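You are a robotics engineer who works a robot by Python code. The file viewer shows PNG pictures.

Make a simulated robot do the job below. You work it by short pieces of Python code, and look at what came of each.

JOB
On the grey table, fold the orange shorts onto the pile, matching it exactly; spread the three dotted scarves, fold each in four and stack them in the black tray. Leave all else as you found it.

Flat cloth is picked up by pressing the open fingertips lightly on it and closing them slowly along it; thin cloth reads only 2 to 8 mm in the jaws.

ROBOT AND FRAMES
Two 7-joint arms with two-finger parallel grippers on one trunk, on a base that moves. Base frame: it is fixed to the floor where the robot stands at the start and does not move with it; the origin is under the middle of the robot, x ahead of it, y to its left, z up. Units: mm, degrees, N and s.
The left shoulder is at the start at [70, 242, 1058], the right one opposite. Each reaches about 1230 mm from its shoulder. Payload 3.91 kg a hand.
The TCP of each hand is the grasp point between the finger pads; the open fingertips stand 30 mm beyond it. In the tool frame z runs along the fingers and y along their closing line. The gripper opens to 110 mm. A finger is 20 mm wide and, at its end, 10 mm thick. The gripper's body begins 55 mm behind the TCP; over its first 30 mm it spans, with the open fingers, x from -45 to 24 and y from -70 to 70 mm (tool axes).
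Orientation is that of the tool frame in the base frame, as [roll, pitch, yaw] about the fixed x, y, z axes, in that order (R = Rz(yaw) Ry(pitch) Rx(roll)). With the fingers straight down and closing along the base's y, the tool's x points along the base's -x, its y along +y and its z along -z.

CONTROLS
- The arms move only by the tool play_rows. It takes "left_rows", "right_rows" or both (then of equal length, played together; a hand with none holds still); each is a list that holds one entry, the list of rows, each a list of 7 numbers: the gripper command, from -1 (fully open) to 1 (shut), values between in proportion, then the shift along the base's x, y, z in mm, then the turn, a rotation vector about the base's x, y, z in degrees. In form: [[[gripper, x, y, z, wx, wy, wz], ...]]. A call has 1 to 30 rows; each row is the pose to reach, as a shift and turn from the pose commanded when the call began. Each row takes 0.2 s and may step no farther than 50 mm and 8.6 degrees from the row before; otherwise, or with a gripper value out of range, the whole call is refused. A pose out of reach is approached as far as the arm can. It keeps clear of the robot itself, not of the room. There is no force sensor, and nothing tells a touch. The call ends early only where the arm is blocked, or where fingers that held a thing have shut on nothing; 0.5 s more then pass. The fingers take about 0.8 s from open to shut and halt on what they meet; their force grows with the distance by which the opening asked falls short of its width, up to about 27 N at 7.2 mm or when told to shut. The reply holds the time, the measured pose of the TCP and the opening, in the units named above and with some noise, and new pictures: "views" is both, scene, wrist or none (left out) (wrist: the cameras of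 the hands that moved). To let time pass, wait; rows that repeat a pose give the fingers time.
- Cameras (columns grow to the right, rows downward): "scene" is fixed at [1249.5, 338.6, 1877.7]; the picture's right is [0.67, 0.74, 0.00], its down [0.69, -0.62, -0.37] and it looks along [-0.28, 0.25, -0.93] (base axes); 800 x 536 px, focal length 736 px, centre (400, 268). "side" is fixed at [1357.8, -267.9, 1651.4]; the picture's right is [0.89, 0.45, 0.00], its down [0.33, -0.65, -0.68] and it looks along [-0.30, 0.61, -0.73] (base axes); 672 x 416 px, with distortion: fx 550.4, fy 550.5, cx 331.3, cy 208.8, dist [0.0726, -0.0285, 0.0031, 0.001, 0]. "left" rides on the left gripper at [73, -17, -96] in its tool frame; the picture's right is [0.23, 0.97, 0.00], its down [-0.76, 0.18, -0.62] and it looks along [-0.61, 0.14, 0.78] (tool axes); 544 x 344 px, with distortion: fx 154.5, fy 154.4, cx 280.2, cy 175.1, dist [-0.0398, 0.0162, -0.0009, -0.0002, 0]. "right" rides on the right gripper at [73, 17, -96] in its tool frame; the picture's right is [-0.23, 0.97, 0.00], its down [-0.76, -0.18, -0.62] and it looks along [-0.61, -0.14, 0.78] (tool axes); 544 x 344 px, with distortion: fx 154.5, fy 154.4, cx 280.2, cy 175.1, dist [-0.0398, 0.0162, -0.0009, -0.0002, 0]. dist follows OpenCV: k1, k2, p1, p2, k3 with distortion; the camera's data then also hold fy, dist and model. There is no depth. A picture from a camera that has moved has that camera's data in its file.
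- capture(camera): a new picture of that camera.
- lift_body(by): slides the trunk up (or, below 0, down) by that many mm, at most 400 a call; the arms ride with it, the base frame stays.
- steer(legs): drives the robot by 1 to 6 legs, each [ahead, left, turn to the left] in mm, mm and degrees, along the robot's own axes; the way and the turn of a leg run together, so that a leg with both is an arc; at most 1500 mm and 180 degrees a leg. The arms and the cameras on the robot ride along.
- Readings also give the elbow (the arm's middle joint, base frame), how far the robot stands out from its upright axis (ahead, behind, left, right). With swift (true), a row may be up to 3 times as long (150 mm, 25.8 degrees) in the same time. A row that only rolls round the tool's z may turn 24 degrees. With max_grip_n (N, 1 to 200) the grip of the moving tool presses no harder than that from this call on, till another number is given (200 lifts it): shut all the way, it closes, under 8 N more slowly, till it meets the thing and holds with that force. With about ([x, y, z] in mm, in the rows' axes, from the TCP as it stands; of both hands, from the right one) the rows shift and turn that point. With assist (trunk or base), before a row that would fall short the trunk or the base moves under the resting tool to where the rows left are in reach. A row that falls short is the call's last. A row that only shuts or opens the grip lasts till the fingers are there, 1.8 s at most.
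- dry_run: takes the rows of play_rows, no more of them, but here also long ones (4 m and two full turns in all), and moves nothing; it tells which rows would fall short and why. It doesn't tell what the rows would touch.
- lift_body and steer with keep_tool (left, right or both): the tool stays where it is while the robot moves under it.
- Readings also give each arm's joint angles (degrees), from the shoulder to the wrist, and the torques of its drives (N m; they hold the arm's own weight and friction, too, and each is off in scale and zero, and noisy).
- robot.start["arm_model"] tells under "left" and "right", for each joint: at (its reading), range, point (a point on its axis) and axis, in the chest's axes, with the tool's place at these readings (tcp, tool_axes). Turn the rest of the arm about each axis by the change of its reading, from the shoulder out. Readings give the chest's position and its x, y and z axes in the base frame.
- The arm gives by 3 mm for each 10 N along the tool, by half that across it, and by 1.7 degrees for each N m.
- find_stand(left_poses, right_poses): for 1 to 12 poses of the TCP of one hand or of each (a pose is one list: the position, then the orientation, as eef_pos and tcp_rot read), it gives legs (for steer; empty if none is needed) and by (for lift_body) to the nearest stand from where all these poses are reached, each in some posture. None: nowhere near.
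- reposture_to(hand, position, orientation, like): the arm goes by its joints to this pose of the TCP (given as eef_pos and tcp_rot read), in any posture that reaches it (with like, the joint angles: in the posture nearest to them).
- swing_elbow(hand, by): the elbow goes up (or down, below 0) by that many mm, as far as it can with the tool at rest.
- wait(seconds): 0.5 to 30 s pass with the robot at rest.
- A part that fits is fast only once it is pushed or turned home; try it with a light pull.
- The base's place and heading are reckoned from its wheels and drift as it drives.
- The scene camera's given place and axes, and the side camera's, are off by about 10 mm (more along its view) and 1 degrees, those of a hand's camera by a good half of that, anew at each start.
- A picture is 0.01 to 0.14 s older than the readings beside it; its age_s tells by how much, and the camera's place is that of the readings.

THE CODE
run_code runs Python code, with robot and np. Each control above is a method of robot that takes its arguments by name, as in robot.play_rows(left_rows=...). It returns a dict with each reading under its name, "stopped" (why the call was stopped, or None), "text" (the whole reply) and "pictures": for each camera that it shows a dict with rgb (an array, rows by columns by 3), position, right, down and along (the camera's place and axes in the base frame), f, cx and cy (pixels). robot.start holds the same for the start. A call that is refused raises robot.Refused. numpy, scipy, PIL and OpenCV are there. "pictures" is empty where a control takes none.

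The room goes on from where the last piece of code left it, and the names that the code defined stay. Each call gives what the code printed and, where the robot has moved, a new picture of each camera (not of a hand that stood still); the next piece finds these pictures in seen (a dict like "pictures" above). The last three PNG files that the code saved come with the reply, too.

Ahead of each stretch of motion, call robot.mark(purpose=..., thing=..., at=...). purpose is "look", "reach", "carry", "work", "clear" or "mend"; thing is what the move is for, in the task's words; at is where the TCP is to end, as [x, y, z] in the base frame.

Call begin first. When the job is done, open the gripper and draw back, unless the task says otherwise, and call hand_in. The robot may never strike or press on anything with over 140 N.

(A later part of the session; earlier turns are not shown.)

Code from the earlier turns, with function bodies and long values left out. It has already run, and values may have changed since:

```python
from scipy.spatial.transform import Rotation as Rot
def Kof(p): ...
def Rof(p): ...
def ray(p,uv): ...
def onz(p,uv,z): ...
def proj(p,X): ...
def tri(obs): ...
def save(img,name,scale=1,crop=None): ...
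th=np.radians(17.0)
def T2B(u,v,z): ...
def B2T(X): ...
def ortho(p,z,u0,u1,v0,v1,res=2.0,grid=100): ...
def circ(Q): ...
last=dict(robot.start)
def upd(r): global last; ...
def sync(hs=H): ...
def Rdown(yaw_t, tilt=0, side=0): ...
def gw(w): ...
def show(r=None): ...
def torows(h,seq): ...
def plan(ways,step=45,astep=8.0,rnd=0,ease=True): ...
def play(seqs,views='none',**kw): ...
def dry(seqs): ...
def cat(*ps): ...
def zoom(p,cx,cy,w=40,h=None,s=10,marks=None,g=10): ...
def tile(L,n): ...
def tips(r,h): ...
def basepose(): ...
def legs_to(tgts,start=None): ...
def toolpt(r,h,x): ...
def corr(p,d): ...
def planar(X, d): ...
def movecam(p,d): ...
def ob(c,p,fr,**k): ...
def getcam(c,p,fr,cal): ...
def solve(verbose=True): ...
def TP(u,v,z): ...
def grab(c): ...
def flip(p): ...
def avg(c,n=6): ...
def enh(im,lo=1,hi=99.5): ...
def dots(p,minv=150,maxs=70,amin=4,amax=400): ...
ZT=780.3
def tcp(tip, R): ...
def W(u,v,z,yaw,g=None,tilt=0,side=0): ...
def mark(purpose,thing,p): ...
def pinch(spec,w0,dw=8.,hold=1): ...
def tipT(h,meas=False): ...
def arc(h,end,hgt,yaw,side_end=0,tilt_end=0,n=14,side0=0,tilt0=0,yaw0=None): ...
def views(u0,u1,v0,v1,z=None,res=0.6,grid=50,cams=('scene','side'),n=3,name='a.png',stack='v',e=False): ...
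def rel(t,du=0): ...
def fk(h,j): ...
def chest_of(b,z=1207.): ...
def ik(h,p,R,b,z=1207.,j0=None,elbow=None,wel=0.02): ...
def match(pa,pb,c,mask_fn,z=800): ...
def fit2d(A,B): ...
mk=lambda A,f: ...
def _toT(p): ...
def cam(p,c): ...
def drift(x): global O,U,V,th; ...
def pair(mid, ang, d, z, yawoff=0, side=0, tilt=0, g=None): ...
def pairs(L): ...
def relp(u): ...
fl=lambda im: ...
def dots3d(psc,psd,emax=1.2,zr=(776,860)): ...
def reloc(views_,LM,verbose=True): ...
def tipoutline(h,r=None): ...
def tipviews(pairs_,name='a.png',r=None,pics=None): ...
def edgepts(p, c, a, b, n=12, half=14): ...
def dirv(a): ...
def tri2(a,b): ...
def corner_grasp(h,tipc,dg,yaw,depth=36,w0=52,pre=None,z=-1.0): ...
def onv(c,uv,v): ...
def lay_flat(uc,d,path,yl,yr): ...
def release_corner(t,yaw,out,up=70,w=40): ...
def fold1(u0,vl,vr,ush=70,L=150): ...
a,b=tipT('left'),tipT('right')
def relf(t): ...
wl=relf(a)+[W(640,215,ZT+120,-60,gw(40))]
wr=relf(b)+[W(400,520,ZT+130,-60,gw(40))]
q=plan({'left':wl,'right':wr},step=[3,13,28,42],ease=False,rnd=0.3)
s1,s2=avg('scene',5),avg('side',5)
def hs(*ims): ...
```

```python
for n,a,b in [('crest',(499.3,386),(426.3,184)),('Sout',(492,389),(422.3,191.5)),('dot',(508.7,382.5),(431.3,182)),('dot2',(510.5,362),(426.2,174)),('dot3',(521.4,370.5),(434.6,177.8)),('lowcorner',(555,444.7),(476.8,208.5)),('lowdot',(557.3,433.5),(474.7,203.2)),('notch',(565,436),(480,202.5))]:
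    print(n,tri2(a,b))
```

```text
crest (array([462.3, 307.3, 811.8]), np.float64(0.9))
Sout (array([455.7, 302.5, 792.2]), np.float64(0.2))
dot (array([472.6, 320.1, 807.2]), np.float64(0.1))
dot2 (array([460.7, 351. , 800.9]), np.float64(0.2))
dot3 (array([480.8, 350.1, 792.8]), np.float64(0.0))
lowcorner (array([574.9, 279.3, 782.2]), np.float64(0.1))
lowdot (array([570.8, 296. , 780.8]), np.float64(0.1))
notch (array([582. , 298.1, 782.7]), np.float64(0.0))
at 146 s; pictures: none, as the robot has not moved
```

```python
mark('mend','yellow dotted scarf (crease in the first fold)',W(463,322,ZT+17,-90,None,0,15)[0])
wl=[W(590,270,ZT+50,-85,1.0,0,-22),W(555,285,ZT+14,-90,1.0,0,-25),W(555,285,ZT+2.5,-90,1.0,0,-25)]
wr=[W(450,335,ZT+70,-88,gw(38),0,13),W(460,323,ZT+34,-90,gw(38),0,15),W(464,322,ZT+17,-90,gw(38),0,15)]
q=plan({'left':wl,'right':wr},step=[40,20,7],rnd=0.4)
for i in range(len(q['left'])): q['left'][i]=(q['left'][i][0],q['left'][i][1],1.0)
q=cat(q,{'left':[q['left'][-1]],'right':[(q['right'][-1][0],q['right'][-1][1],1.0)]})
if dry(q):
    r=play(q);show()
    save(hs(enh(zoom(avg('side',2),455,175,110,90,s=7,g=20)),zoom(avg('right',2),290,150,126,126,s=5,g=50)),'a.png')
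```

```text
dry: every row is in reach
stopped: None clock 150.3 base [ 401.1 1045.3] -90.6 out [820.0, 270.0, 690.0, 510.0] chest z 1358.2
  left T [567.2 285.3 812.8] rot [-154.7, 0.2, 106.4] w 0.0 elbowT [ 997.1  612.4 1158. ] j [60.1, 45.6, -88.1, 93.5, 85.8, -53.0, 43.3] err [-0.5  0.1  2.8]
  right T [456.4 322.2 826.3] rot [164.9, -0.1, 106.4] w 2.2 elbowT [ -38.9  516.  1154. ] j [66.7, 24.3, -96.4, 92.8, 72.3, -61.3, 69.6] err [0.1 0.3 0. ]
at 150 s; pictures: scene, right, left, side, a.png
```

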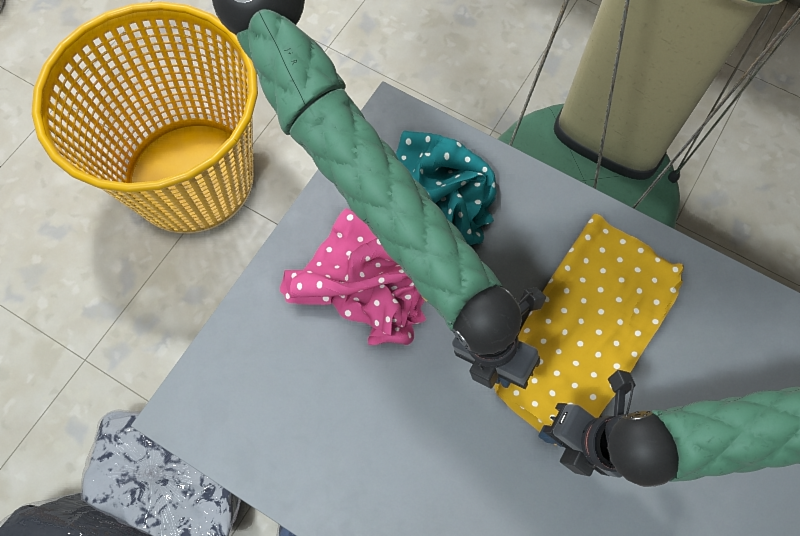

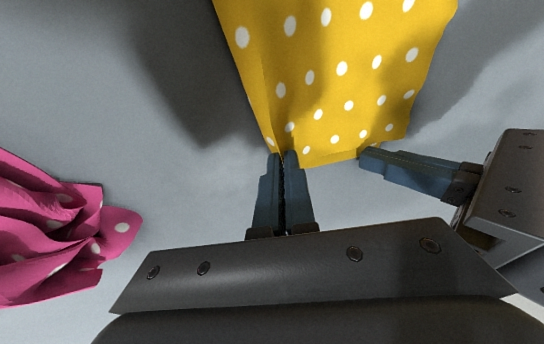

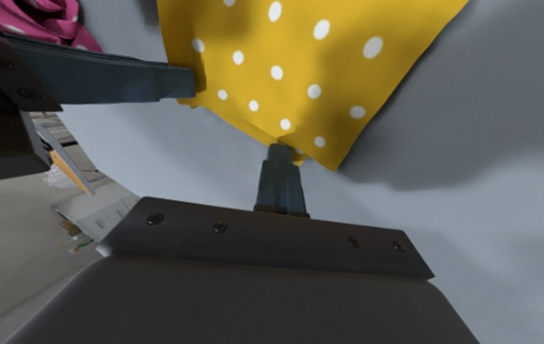

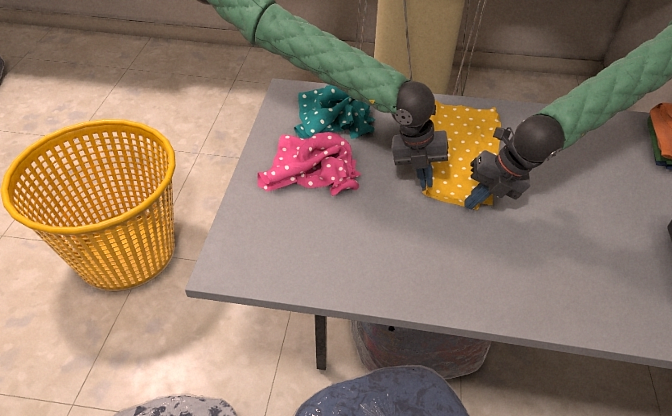

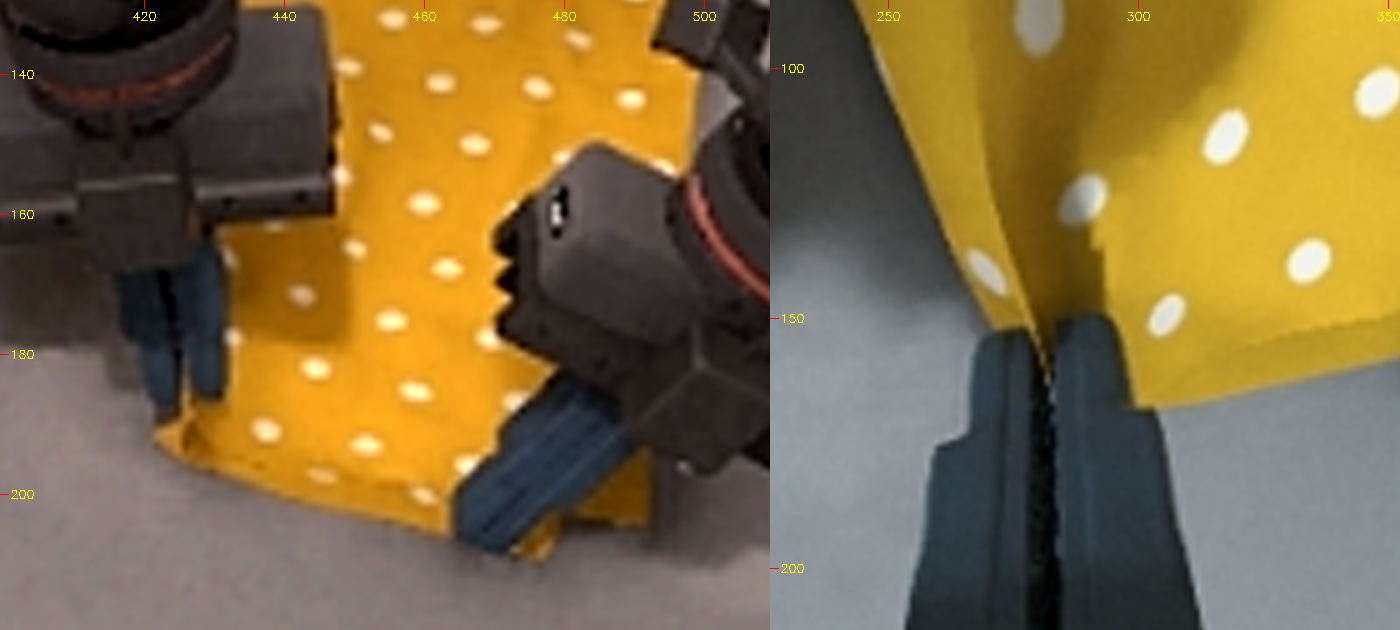

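```python
q=plan({'right':[W(444,326,ZT+17,-93,None,0,25),W(424,329,ZT+12,-96,None,0,32)]},step=8,astep=4)
r=play(q);show()
views(350,800,250,700,z=ZT+3,res=0.65,stack='h')
```

```text
stopped: None clock 152.2 base [ 401.2 1045.3] -90.6 out [820.0, 270.0, 690.0, 590.0] chest z 1357.7
  left T [567.2 285.3 812.8] rot [-154.7, 0.2, 106.4] w 0.0 elbowT [ 998.1  612.1 1158. ] j [60.1, 45.6, -88.0, 93.4, 85.9, -53.0, 43.2] err [-0.5  0.1  2.8]
  right T [407.9 331.1 817.8] rot [148.1, 0.3, 100.4] w 2.2 elbowT [-118.6  574.8 1123. ] j [60.1, 33.8, -91.3, 97.2, 74.7, -45.7, 65.7] err [-0.4  0.4  0.1]
at 152 s; pictures: scene, right, side, a.png
```

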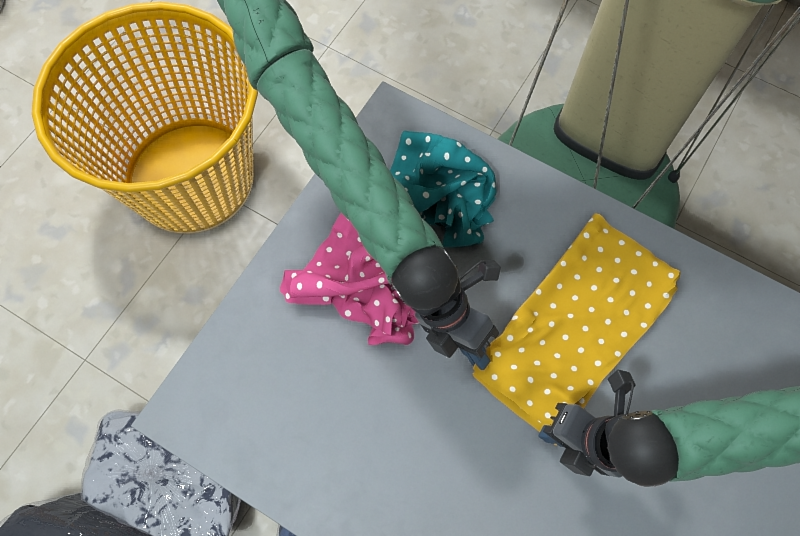

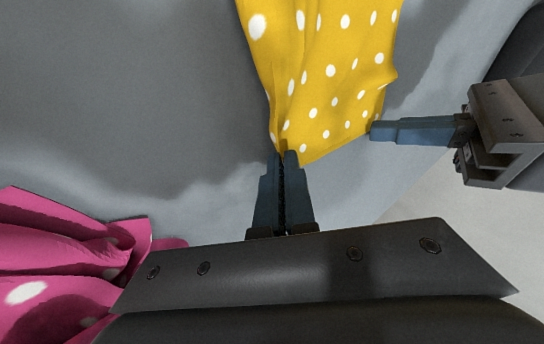

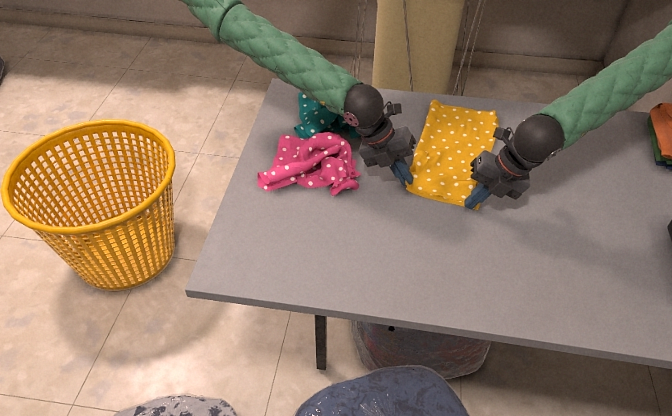

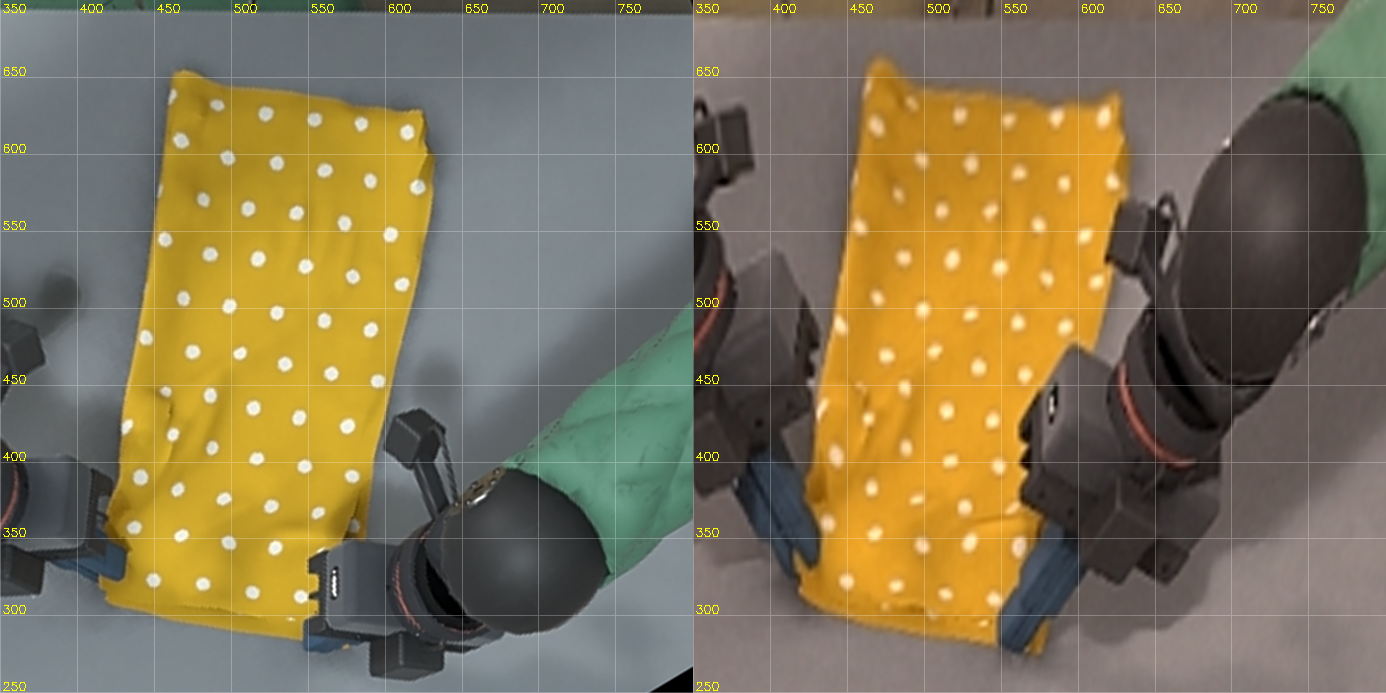

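```python
def R2(yaw,tilt=0,side=0):
    R0=Rot.from_euler('xyz',[180,0,180],degrees=True)
    return Rot.from_euler('z',yaw+np.degrees(th),degrees=True)*Rot.from_euler('x',side,degrees=True)*Rot.from_euler('y',-tilt,degrees=True)*R0
def W2(u,v,z,yaw,g=None,tilt=0,side=0):
    R=R2(yaw,tilt,side);return (tcp((u,v,z),R),R,g)
b=tipT('right');a=tipT('left')
wr=[W(b[0]-2,b[1],b[2]+3,-96,gw(20),0,32),W(b[0]-18,b[1]+2,b[2]+18,-96,gw(28),0,28),W(400,380,ZT+85,-60,gw(45),0,8),W2(395,460,ZT+90,-15,gw(56),5)]
wl=[W(a[0],a[1],a[2]+4,-90,1.0,0,-25),W(a[0]+8,a[1],a[2]+22,-90,gw(16),0,-24),W(640,340,ZT+85,-130,gw(45),0,-8),W2(680,440,ZT+90,-180,gw(56),5)]
mark('clear','yellow dotted scarf (folded once)',wl[-1][0])
q=plan({'left':wl,'right':wr},step=[3,12,35,40],astep=8.4,ease=False,rnd=0.4)
q['left']=[(p,R,(1.0 if g>gw(14) else g)) for p,R,g in q['left']]
if dry(q):
    r=play(q);show()
    views(350,800,250,700,z=ZT+3,res=0.65,stack='h')
```

```text
dry: every row is in reach
stopped: None clock 155.7 base [ 401.1 1045.3] -90.6 out [660.0, 270.0, 790.0, 580.0] chest z 1357.0
  left T [681.9 441.3 899.8] rot [-179.8, 5.1, 16.2] w 56.0 elbowT [1100.1  693.7 1263. ] j [71.7, 62.3, -100.2, 120.1, 70.8, -67.4, -27.9] err [-1.   1.  -0.4]
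  right T [392.7 460.7 900.4] rot [179.9, 4.9, -178.5] w 54.2 elbowT [-100.8  514.4 1247. ] j [78.0, 31.3, -107.8, 116.9, 67.6, -68.9, 14.6] err [0.2 0.1 0.2]
at 156 s; pictures: scene, right, left, side, a.png
```

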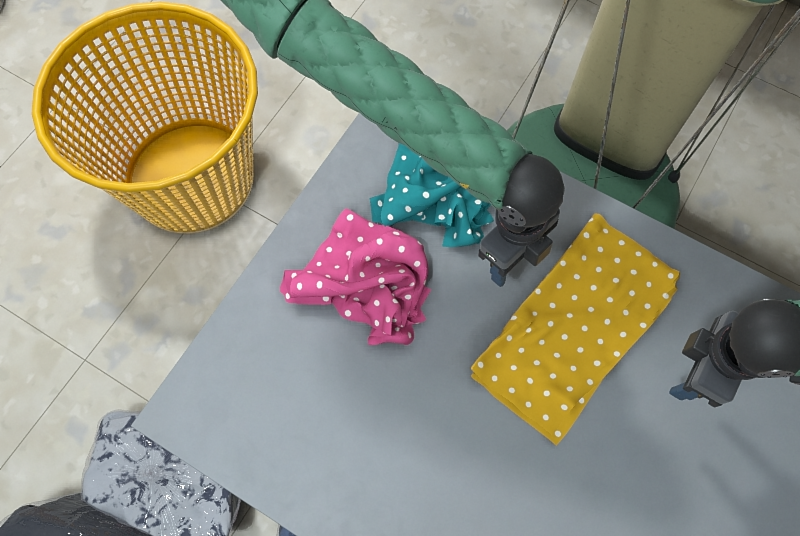

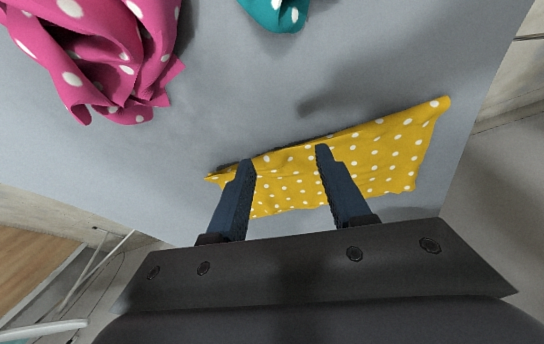

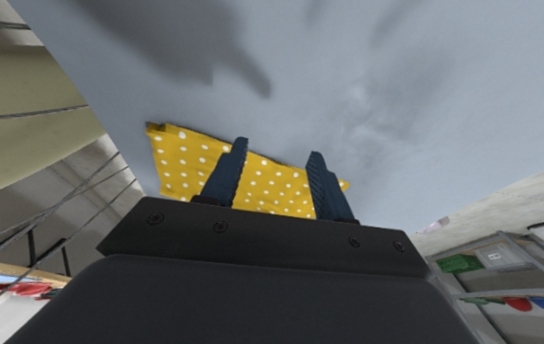

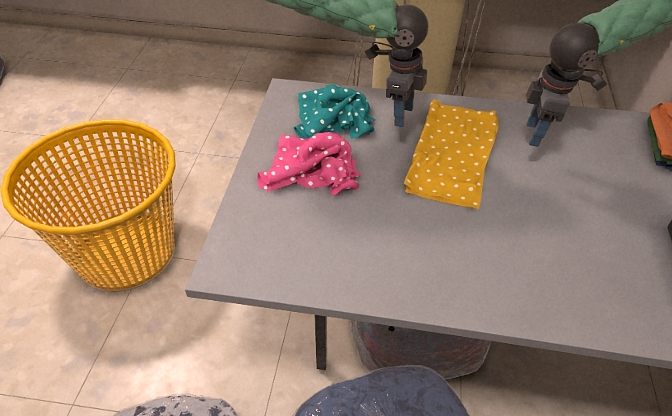

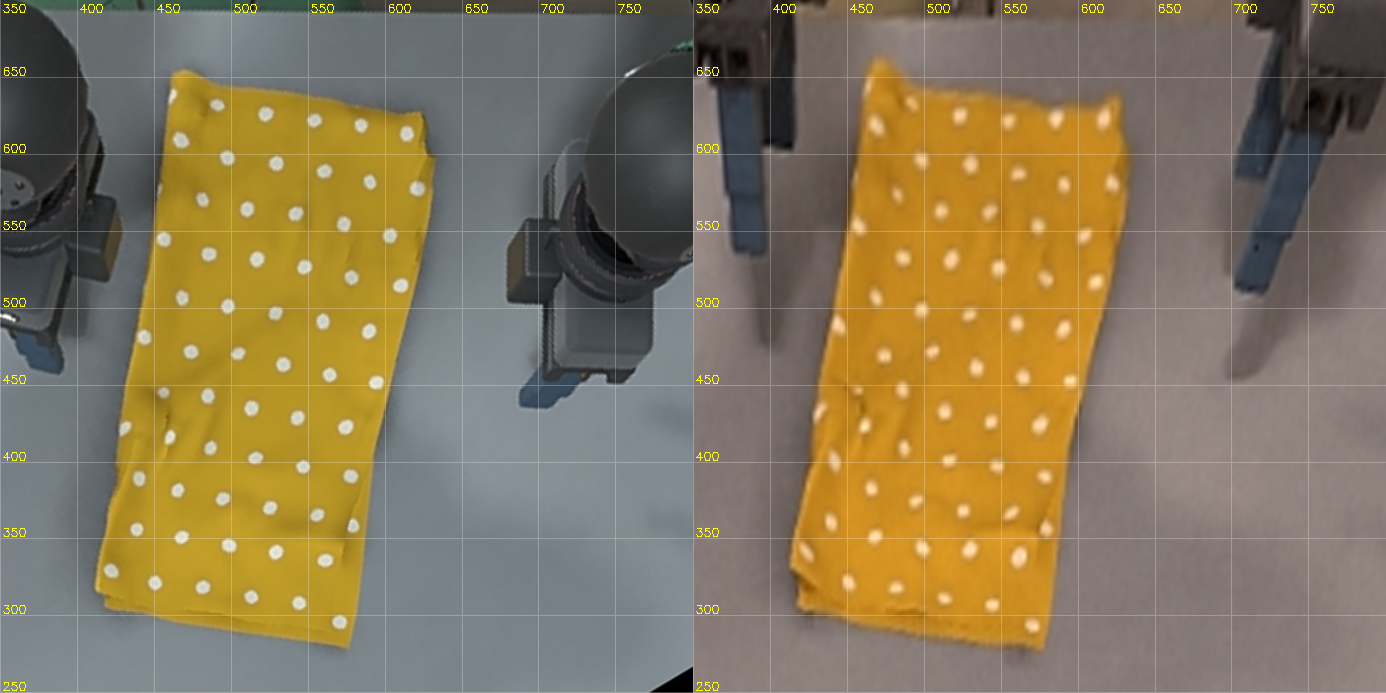

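```python
def pair2(mid,ang,d,z,lean=0,g=None,tilt=6):
    # ang: direction right->left; cameras outward; lean>0: fingers point to the right of ang (away from the robot for ang=0)
    e=dirv(ang);m=np.array(mid,float);l=m+e*d/2;r_=m-e*d/2
    return W2(l[0],l[1],z,ang-180,g,tilt,lean),W2(r_[0],r_[1],z,ang,g,tilt,-lean)
mid2=np.array([519,459.]);ang2=-8.3;d2=129
Lp=[pair2(mid2,ang2,d2+24,ZT+38,g=gw(56)),pair2(mid2,ang2,d2,ZT+10),pair2(mid2,ang2,d2,ZT+0.3)]
mark('reach','middle line of the folded yellow scarf',Lp[-1][0][0])
q=plan(pairs(Lp),step=[30,14,5],rnd=0.4)
for b in [(590,960,-65),(620,980,-67)]:
    for h,k in(('left',0),('right',1)):
        j=None
        for P_ in (pair2((1095,72),0,d2,ZT+215),pair2((1095,72),0,d2,ZT+160),pair2((1095,232),0,d2,ZT+17,35)):
            j,e,E=ik(h,P_[k][0],P_[k][1],b,z=1357,j0=j,elbow=1230);print(b,h,j.round(0),round(e,1),E.round(0))
if dry(q):
    r=play(q);show()
    r=play(pinch({'left':(0,0),'right':(0,0)},56,hold=0));show()
    save(hs(zoom(avg('left',2),280,150,200,130,s=3.5,g=50),zoom(avg('right',2),285,160,200,130,s=3.5,g=50)),'b.png')
```

```text
(590, 960, -65) left [ 75.  14. -70.  42.  74. -90. -90.] 0.0 [1146.  571. 1231.]
(590, 960, -65) left [ 75.  13. -80.  38.  82. -83. -92.] 0.0 [1138.  566. 1229.]
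(590, 960, -65) left [  74.   42. -108.   84.   64.  -26.  -58.] 0.0 [1312.  770. 1229.]
(590, 960, -65) right [ 76.  11. -78.  55.  75. -84. -22.] 0.0 [ 558.  291. 1231.]
(590, 960, -65) right [ 76.  10. -86.  53.  81. -77. -23.] 0.0 [ 564.  294. 1230.]
(590, 960, -65) right [  78.    8. -117.   81.   43.  -67.   29.] 0.0 [ 580.  299. 1229.]
(620, 980, -67) left [ 75.  14. -70.  41.  74. -89. -88.] 0.0 [1162.  572. 1231.]
(620, 980, -67) left [ 75.  13. -80.  38.  82. -83. -90.] 0.0 [1154.  567. 1229.]
(620, 980, -67) left [  74.   41. -108.   85.   60.  -27.  -52.] 0.0 [1334.  763. 1229.]
(620, 980, -67) right [ 76.  10. -78.  54.  75. -84. -25.] 0.0 [ 570.  314. 1231.]
(620, 980, -67) right [ 76.  10. -86.  51.  81. -77. -26.] 0.0 [ 577.  317. 1230.]
(620, 980, -67) right [  78.    9. -117.   81.   42.  -66.   27.] 0.0 [ 578.  317. 1229.]
dry: every row is in reach
stopped: None clock 158.1 base [ 401.1 1045.3] -90.6 out [660.0, 270.0, 730.0, 510.0] chest z 1356.9
  left T [585.5 450.3 813. ] rot [180.0, 6.0, 8.2] w 56.0 elbowT [1032.6  627.  1200. ] j [66.1, 50.7, -102.8, 114.9, 63.9, -64.0, -26.9] err [-0.7  0.9  2.6]
  right T [452.2 468.9 812.7] rot [180.0, 5.9, -171.9] w 54.0 elbowT [ -34.2  500.  1189. ] j [72.1, 23.6, -110.5, 108.7, 62.6, -64.6, 10.5] err [0.1 0.2 2.3]
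stopped: None clock 161.6 base [ 401.1 1045.4] -90.6 out [660.0, 270.0, 730.0, 510.0] chest z 1356.9
  left T [585.2 449.4 813.4] rot [-179.9, 6.0, 7.9] w 3.2 elbowT [1031.7  627.3 1200. ] j [66.2, 50.6, -102.7, 114.8, 64.2, -64.0, -27.4] err [-0.7 -0.   3. ]
  right T [452.9 468.5 814.2] rot [-179.9, 5.9, -171.9] w 7.0 elbowT [ -34.2  500.  1190. ] j [72.2, 23.5, -110.4, 108.7, 62.7, -64.7, 10.5] err [ 0.9 -0.   3.8]
at 162 s; pictures: scene, right, left, side, b.png
```

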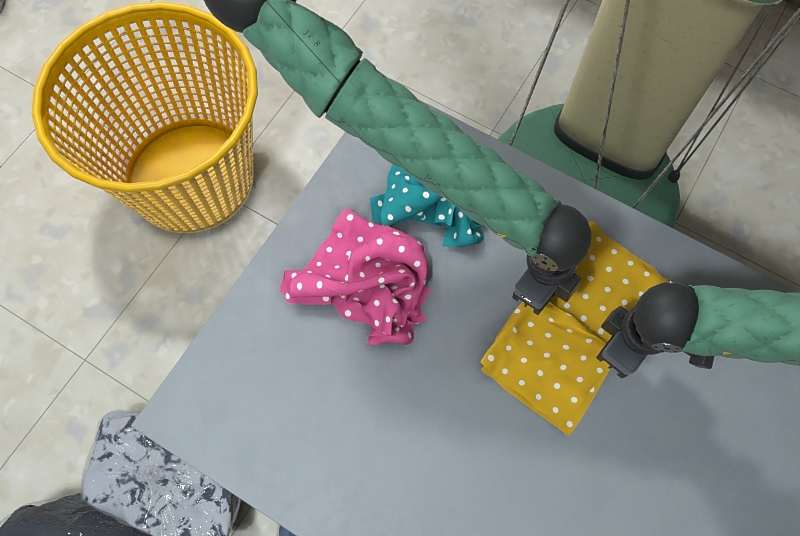

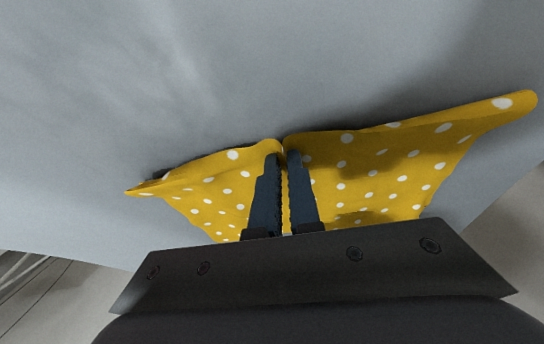

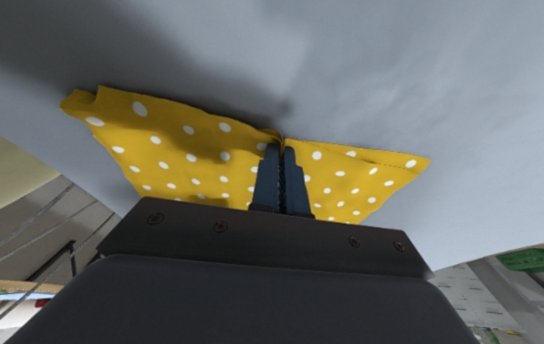

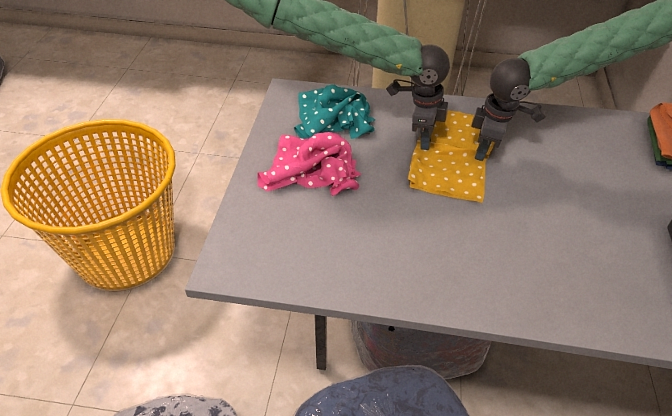

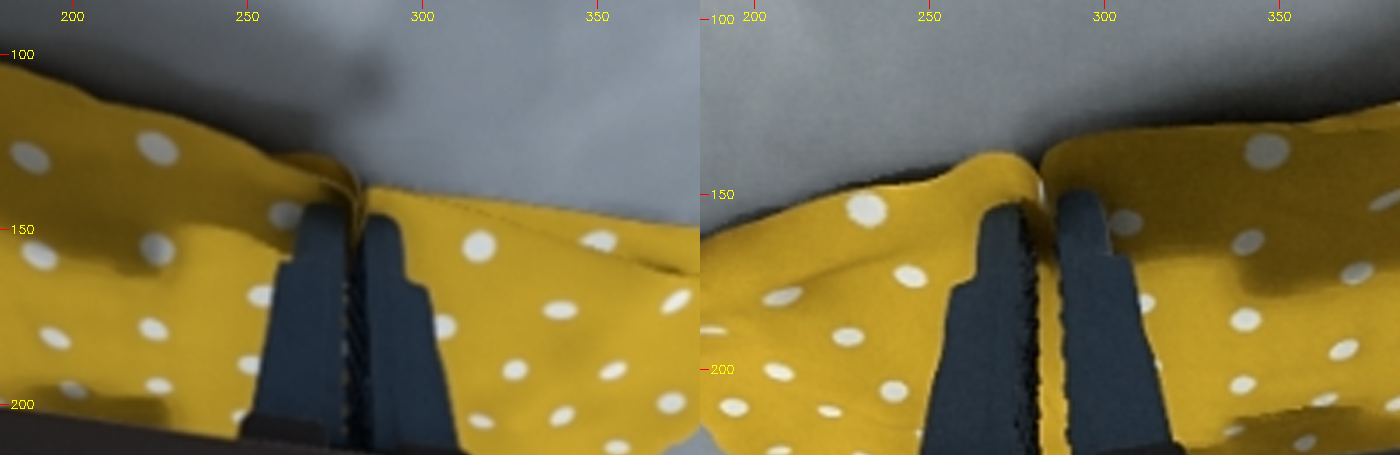

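```python
PP=[pair2((1095,75),0,d2,ZT+205,12),pair2((1095,75),0,d2,ZT+160,12),pair2((1095,230),0,d2,ZT+17,32),pair2((1095,262),0,d2,ZT+70,25)]
for b in [(520,970,-60),(540,990,-62),(540,960,-66),(560,1000,-62),(500,950,-58),(520,940,-66)]:
    out=[]
    for h,k in(('left',0),('right',1)):
        j=None;es=[];Es=[];js=[]
        for P_ in PP:
            j,e,E=ik(h,P_[k][0],P_[k][1],b,z=1357,j0=j,elbow=1230);es.append(e);Es.append(E[0]);js.append(j)
        js=np.array(js);out.append((h,round(max(es),1),'elb',round(max(Es)),'j4min',round(js[:,3].min()),'j2min',round(js[:,1].min())))
    print(b,out)
```

```text
(520, 970, -60) [('left', np.float64(0.0), 'elb', 1245, 'j4min', 31, 'j2min', 10), ('right', np.float64(0.0), 'elb', 573, 'j4min', 53, 'j2min', 8)]
(540, 990, -62) [('left', np.float64(0.0), 'elb', 1261, 'j4min', 30, 'j2min', 10), ('right', np.float64(0.0), 'elb', 572, 'j4min', 51, 'j2min', 7)]
(540, 960, -66) [('left', np.float64(0.0), 'elb', 1282, 'j4min', 48, 'j2min', 23), ('right', np.float64(0.0), 'elb', 573, 'j4min', 52, 'j2min', 2)]
(560, 1000, -62) [('left', np.float64(0.0), 'elb', 1275, 'j4min', 29, 'j2min', 8), ('right', np.float64(0.0), 'elb', 572, 'j4min', 52, 'j2min', 10)]
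(500, 950, -58) [('left', np.float64(0.0), 'elb', 1229, 'j4min', 32, 'j2min', 9), ('right', np.float64(0.0), 'elb', 575, 'j4min', 56, 'j2min', 8)]
(520, 940, -66) [('left', np.float64(0.0), 'elb', 1270, 'j4min', 51, 'j2min', 26), ('right', np.float64(0.0), 'elb', 573, 'j4min', 52, 'j2min', -1)]
at 162 s; pictures: none, as the robot has not moved
```

```python
Lp=[pair2(mid2,ang2,d2+1,ZT+30),pair2(mid2+[0,-10],ang2-2,d2+3,ZT+150),pair2((515,330),-22,d2+3,ZT+240,5)]
mark('carry','folded yellow dotted scarf to the black tray',pair2((1095,230),0,d2,ZT+17,32)[0][0])
q=plan(pairs(Lp),step=[14,30,36],rnd=0.7)
if dry(q):
    r=play(q);show()
    save(hs(zoom(avg('left',2),280,110,160,200,s=3,g=50),zoom(avg('right',2),285,120,160,200,s=3,g=50),zoom(avg('side',2),470,110,150,150,s=4,g=50)),'b.png')
```

```text
dry: every row is in reach
stopped: None clock 164.5 base [ 401.1 1045.4] -90.6 out [790.0, 270.0, 720.0, 520.0] chest z 1356.8
  left T [ 579.5  307.4 1051.3] rot [175.0, 6.4, -6.3] w 3.2 elbowT [1025.5  588.5 1311. ] j [83.3, 49.8, -93.7, 110.8, 83.9, -75.2, -50.0] err [-0.8  0.7  1.3]
  right T [ 452.8  357.9 1051.3] rot [-174.9, 6.2, 174.9] w 3.2 elbowT [ -48.9  478.3 1327. ] j [87.2, 25.4, -99.1, 110.2, 76.7, -76.6, 17.6] err [ 1.  -0.2  1.3]
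at 166 s; pictures: scene, right, left, side, b.png
```

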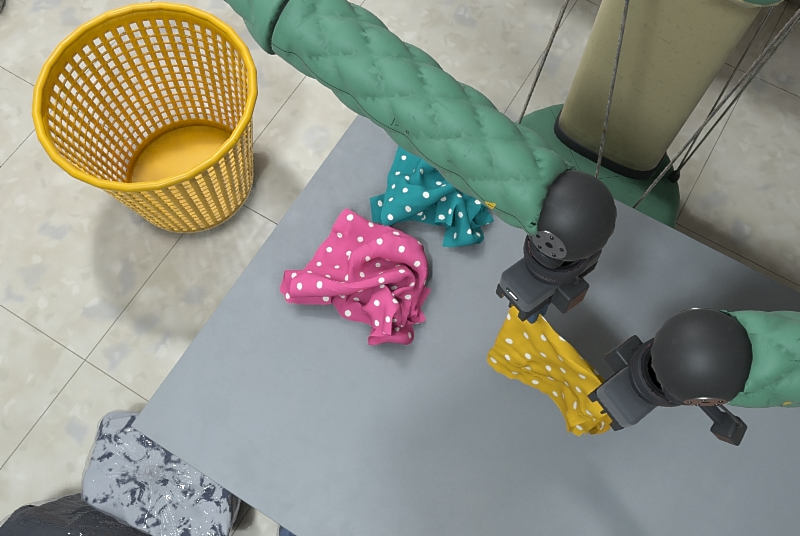

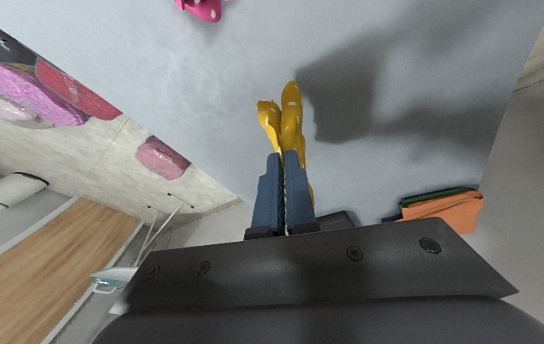

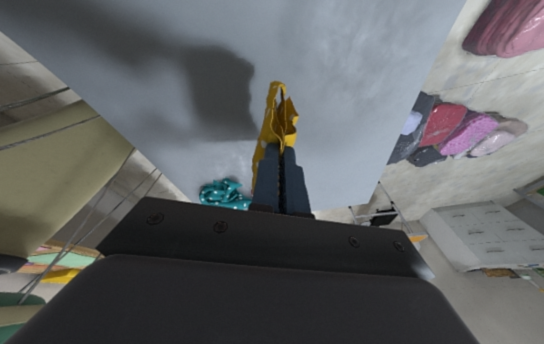

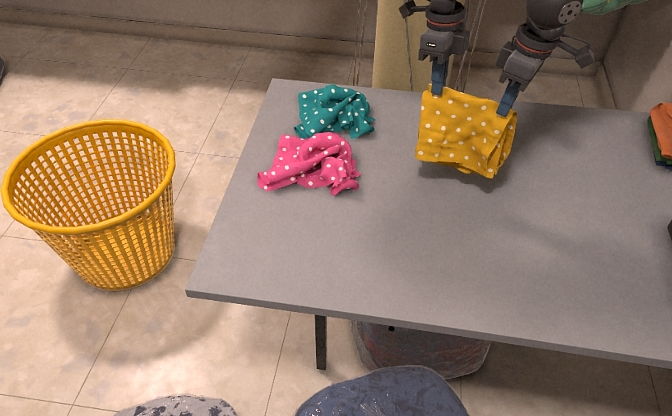

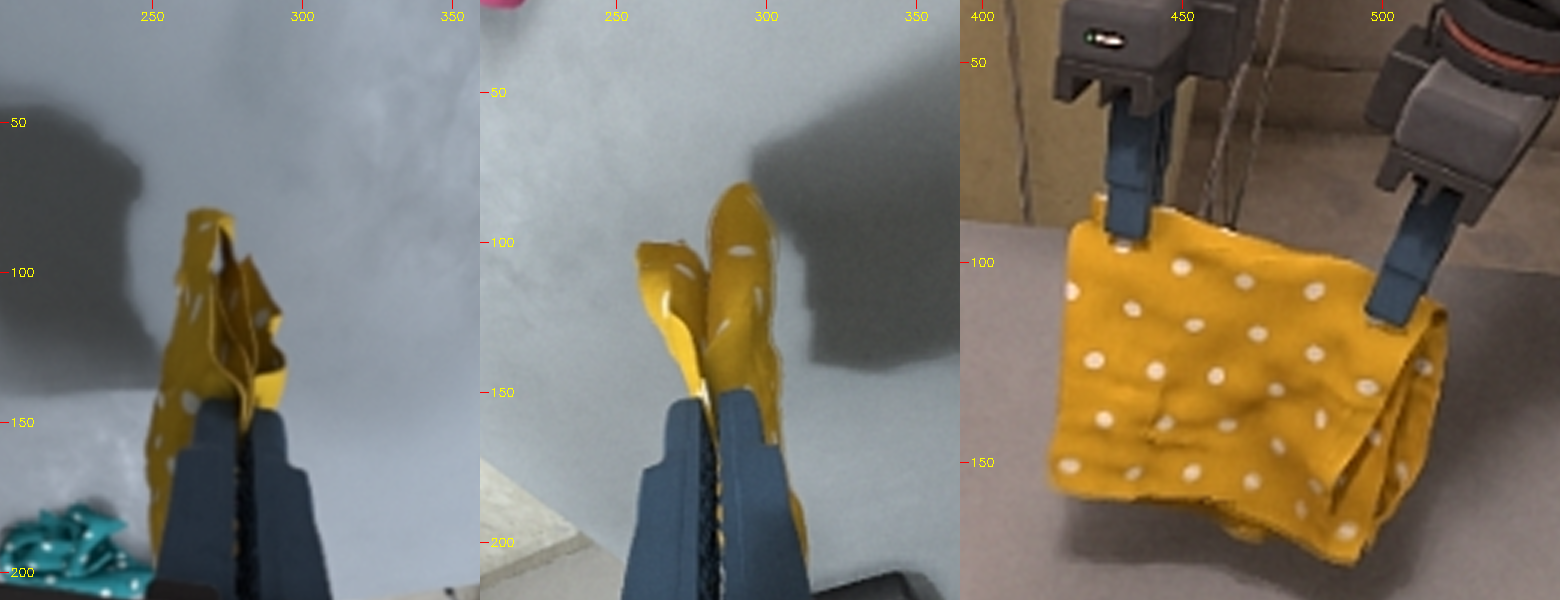

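```python
q=plan(pairs([pair2((490,130),-28,d2+3,ZT+235,10)]),step=36)
r=play(q);show()
Lg=legs_to([(515,970,-61)]);print(Lg)
e=B2T(last['left_elbow'])[:2]-basepose()[:2];a_=np.radians(-61-basepose()[2]);print('elbow u at B',515+e[0]*np.cos(a_)-e[1]*np.sin(a_))
if 515+e[0]*np.cos(a_)-e[1]*np.sin(a_)<1262:
    r=upd(robot.steer(legs=Lg));sync();show()
    pl16,pr16=avg('left',3),avg('right',3)
    save(np.hstack([ortho(cam(pl16,'left'),ZT,850,1450,-100,500,0.85,50),ortho(cam(pr16,'right'),ZT,850,1450,-100,500,0.85,50)]),'a.png')
```

```text
stopped: None clock 168.2 base [ 401.1 1045.4] -90.6 out [990.0, 270.0, 610.0, 480.0] chest z 1358.2
  left T [ 553.2  103.1 1045.2] rot [170.2, 6.2, -12.4] w 3.2 elbowT [ 918.1  506.4 1297. ] j [82.3, 35.4, -90.3, 80.3, 87.1, -72.6, -72.6] err [-0.6  0.8  0.5]
  right T [ 432.6  167.3 1045.3] rot [-169.9, 6.0, 169.5] w 3.2 elbowT [  -2.   460.4 1331. ] j [87.6, 20.1, -99.2, 85.9, 77.1, -74.1, 5.1] err [1.1 0.6 0.6]
[[102.1, 93.0, 29.64]]
elbow u at B 1230.8604481842572
stopped: None clock 170.6 base [517.1 971.1] -61.2 out [990.0, 270.0, 610.0, 480.0] chest z 1358.2
  left T [1111.8  227.4 1046.5] rot [169.9, 5.9, 17.1] w 3.2 elbowT [1230.9  759.6 1297. ] j [82.4, 35.3, -90.4, 80.5, 86.8, -72.4, -72.5] err [0. 0. 0.]
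  right T [ 975.4  223.2 1045.4] rot [-170.1, 6.2, -160.8] w 3.2 elbowT [ 453.9  263.1 1331. ] j [87.5, 20.2, -99.1, 85.9, 77.2, -74.0, 5.0] err [0. 0. 0.]
at 172 s; pictures: scene, right, left, side, a.png
```

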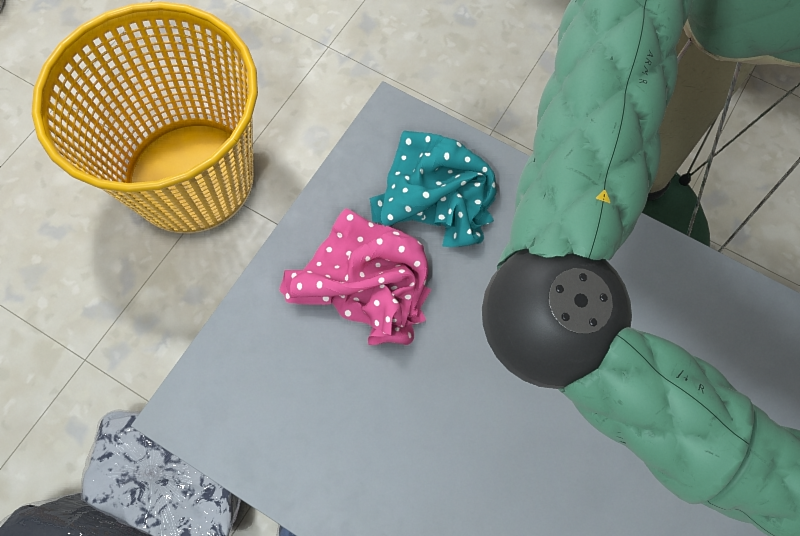

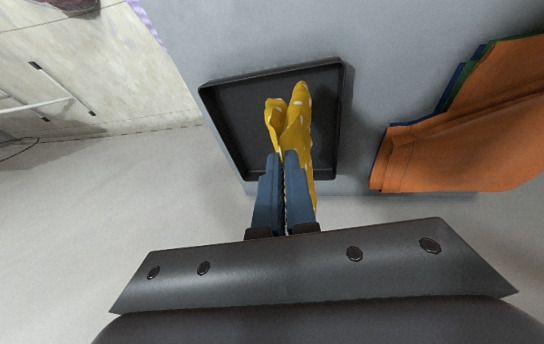

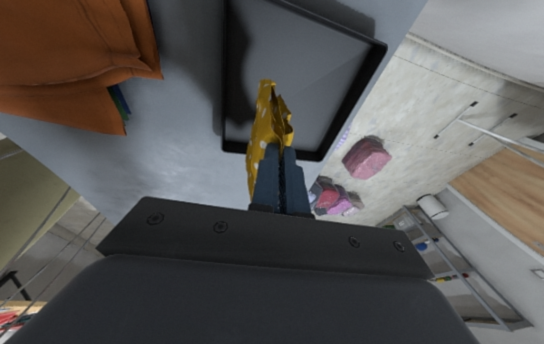

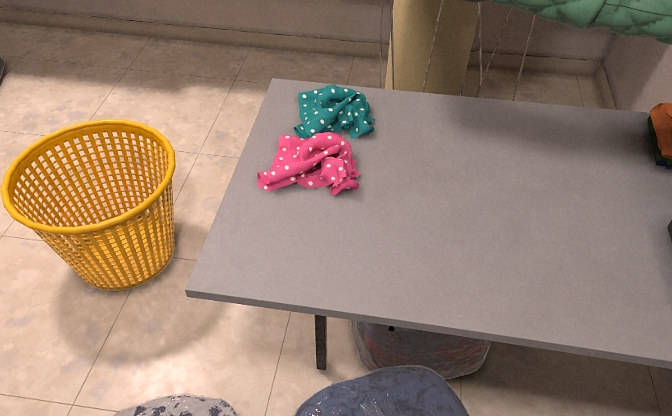

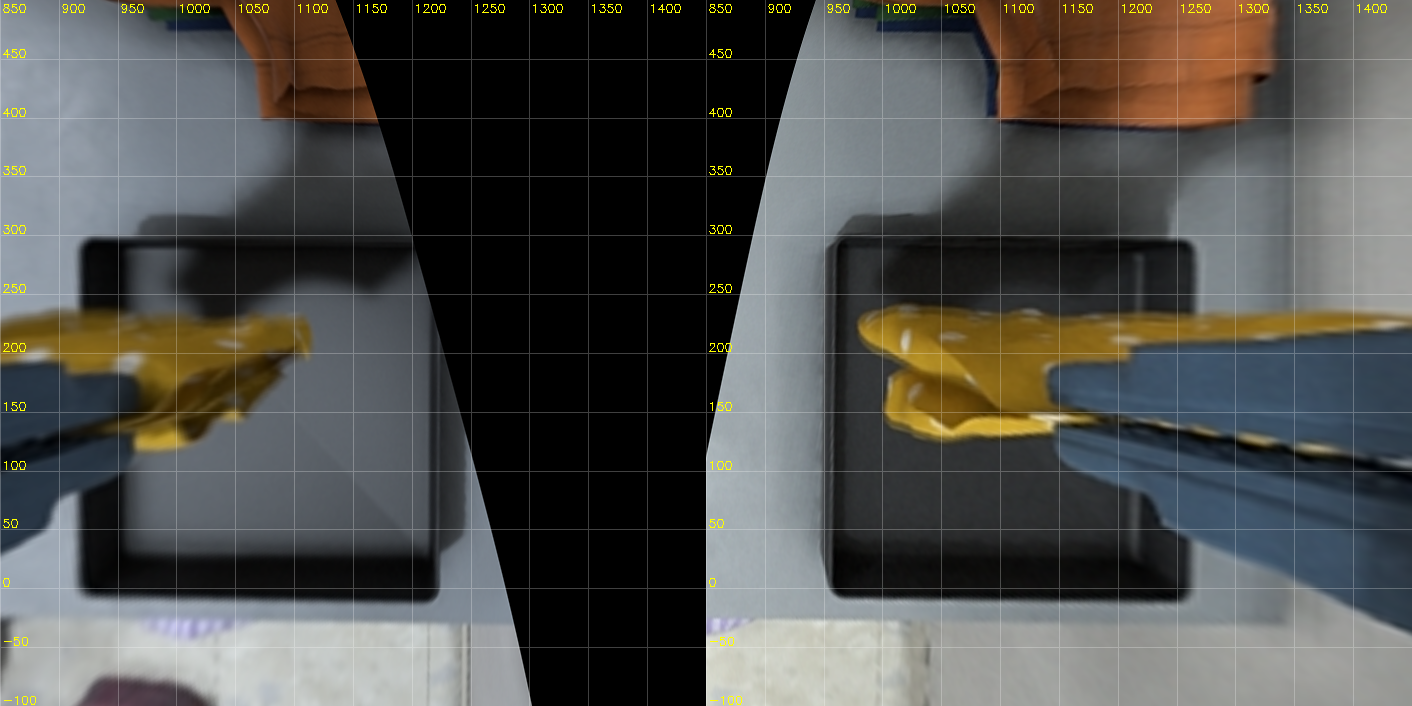

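```python
def tray_lay(uc,vc,zb,d,L=155):
    v0=vc-80
    P_=[((uc,v0+4),L+28,10),((uc,v0+6),L+3,10),((uc,v0+56),L-45,16),((uc,v0+106),L-95,26),((uc,v0+138),27,32),((uc,v0+150),16,33)]
    return [pair2(m,0,d,zb+h,ln) for m,h,ln in P_]
Lp=tray_lay(1087,153,ZT+3,d2+3)
mark('carry','folded yellow dotted scarf into the black tray',Lp[-1][0][0])
q=plan(pairs(Lp),step=[30,13,22,22,20,10],astep=6,rnd=0.5);print(len(q['left']))
if dry(q):
    r=play(q);show()
    pl17,pr17=avg('left',3),avg('right',3)
    save(np.hstack([ortho(cam(pl17,'left'),ZT+8,930,1250,0,320,0.5,50),ortho(cam(pr17,'right'),ZT+8,930,1250,0,320,0.5,50)]),'a.png')
```

```text
20
dry: every row is in reach
stopped: None clock 176.4 base [516.9 971. ] -61.3 out [980.0, 270.0, 640.0, 380.0] chest z 1358.7
  left T [1156.4  238.8  822.8] rot [146.8, 5.4, 13.0] w 3.2 elbowT [1224.5  815.7 1168. ] j [64.7, 38.2, -89.5, 75.3, 73.7, -36.5, -80.7] err [ 0.4 -0.3 -1.5]
  right T [1019.5  239.3  823.3] rot [-147.1, 5.1, -160.3] w 3.2 elbowT [ 549.6  312.2 1224. ] j [77.0, 8.3, -113.2, 74.9, 45.7, -66.6, 24.3] err [ 1.6  0.6 -1. ]
at 176 s; pictures: scene, right, left, side, a.png
```

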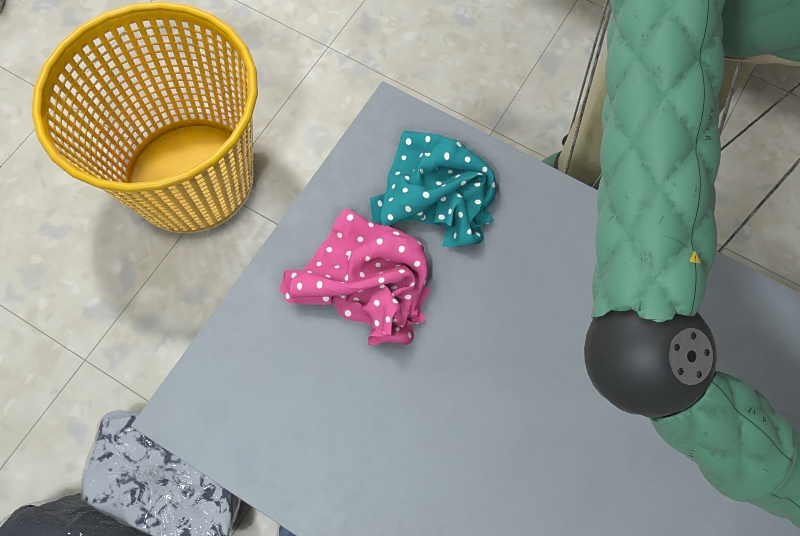

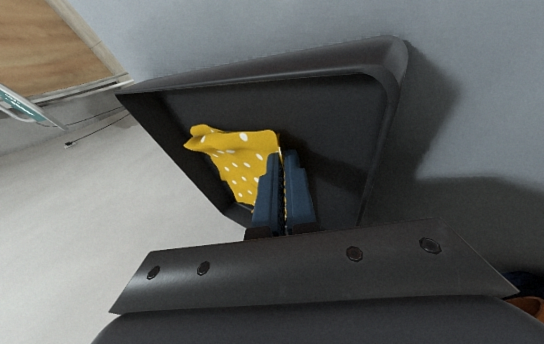

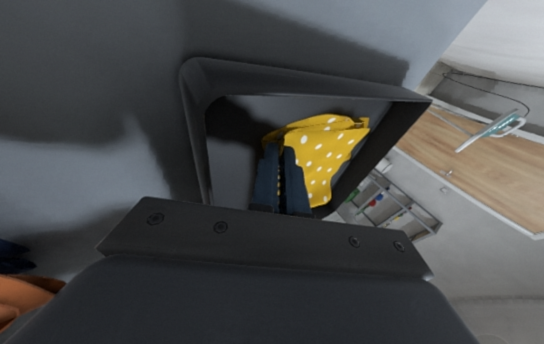

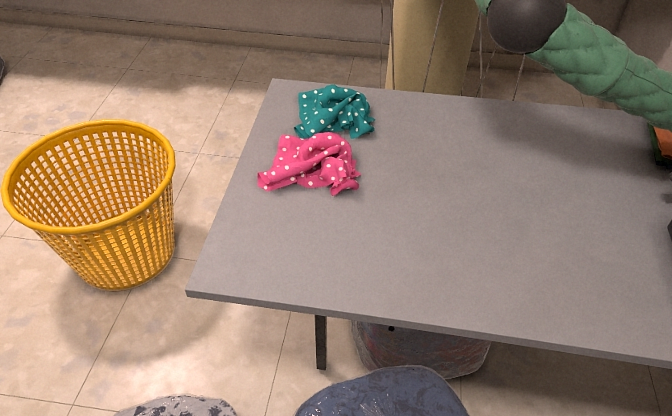

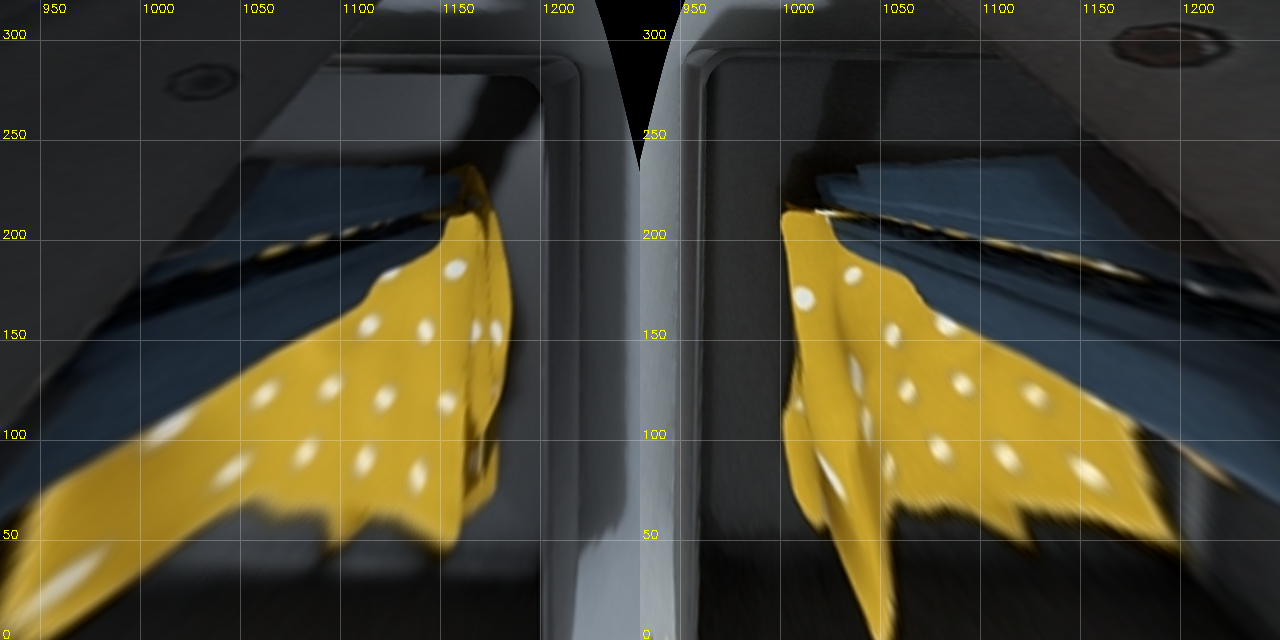

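```python
def tray_rel(uc,vc,zb,d):
    v1=vc+70
    return [pair2((uc,v1+2),0,d,zb+20,33,gw(20)),pair2((uc,v1+22),0,d,zb+34,30,gw(26)),pair2((uc,v1+26),0,d+10,zb+75,18,gw(40)),pair2((uc-25,v1-30),0,d+30,zb+165,8,gw(80))]
Lp=tray_rel(1087,153,ZT+3,d2+3)
mark('clear','yellow dotted scarf in the black tray',Lp[-1][0][0])
q=plan(pairs(Lp),step=[3,12,24,36],ease=False,rnd=0.3)
if dry(q):
    r=play(q);show()
    pl18,pr18=avg('left',3),avg('right',3)
    save(np.hstack([ortho(cam(pl18,'left'),ZT+10,930,1250,0,320,0.5,50),ortho(cam(pr18,'right'),ZT+10,930,1250,0,320,0.5,50)]),'a.png')
    save(hs(zoom(pl18,290,110,170,170,s=4,g=50),zoom(pr18,270,130,170,170,s=4,g=50)),'b.png')
```

```text
dry: every row is in reach
stopped: None clock 179.5 base [516.9 971. ] -61.3 out [1040.0, 270.0, 570.0, 470.0] chest z 1358.5
  left T [1148.3  197.7  976.4] rot [171.7, 6.2, 15.5] w 80.0 elbowT [1205.9  727.3 1264. ] j [78.7, 30.9, -90.8, 68.5, 87.9, -70.7, -82.1] err [ 2.   1.2 -1.4]
  right T [979.5 197.5 976.5] rot [-171.9, 5.9, -162.9] w 80.2 elbowT [ 466.3  269.9 1293. ] j [83.5, 18.6, -100.4, 79.2, 76.9, -70.5, 2.7] err [ 1.4  0.8 -1.3]
at 180 s; pictures: scene, right, left, side, a.png, b.png
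```

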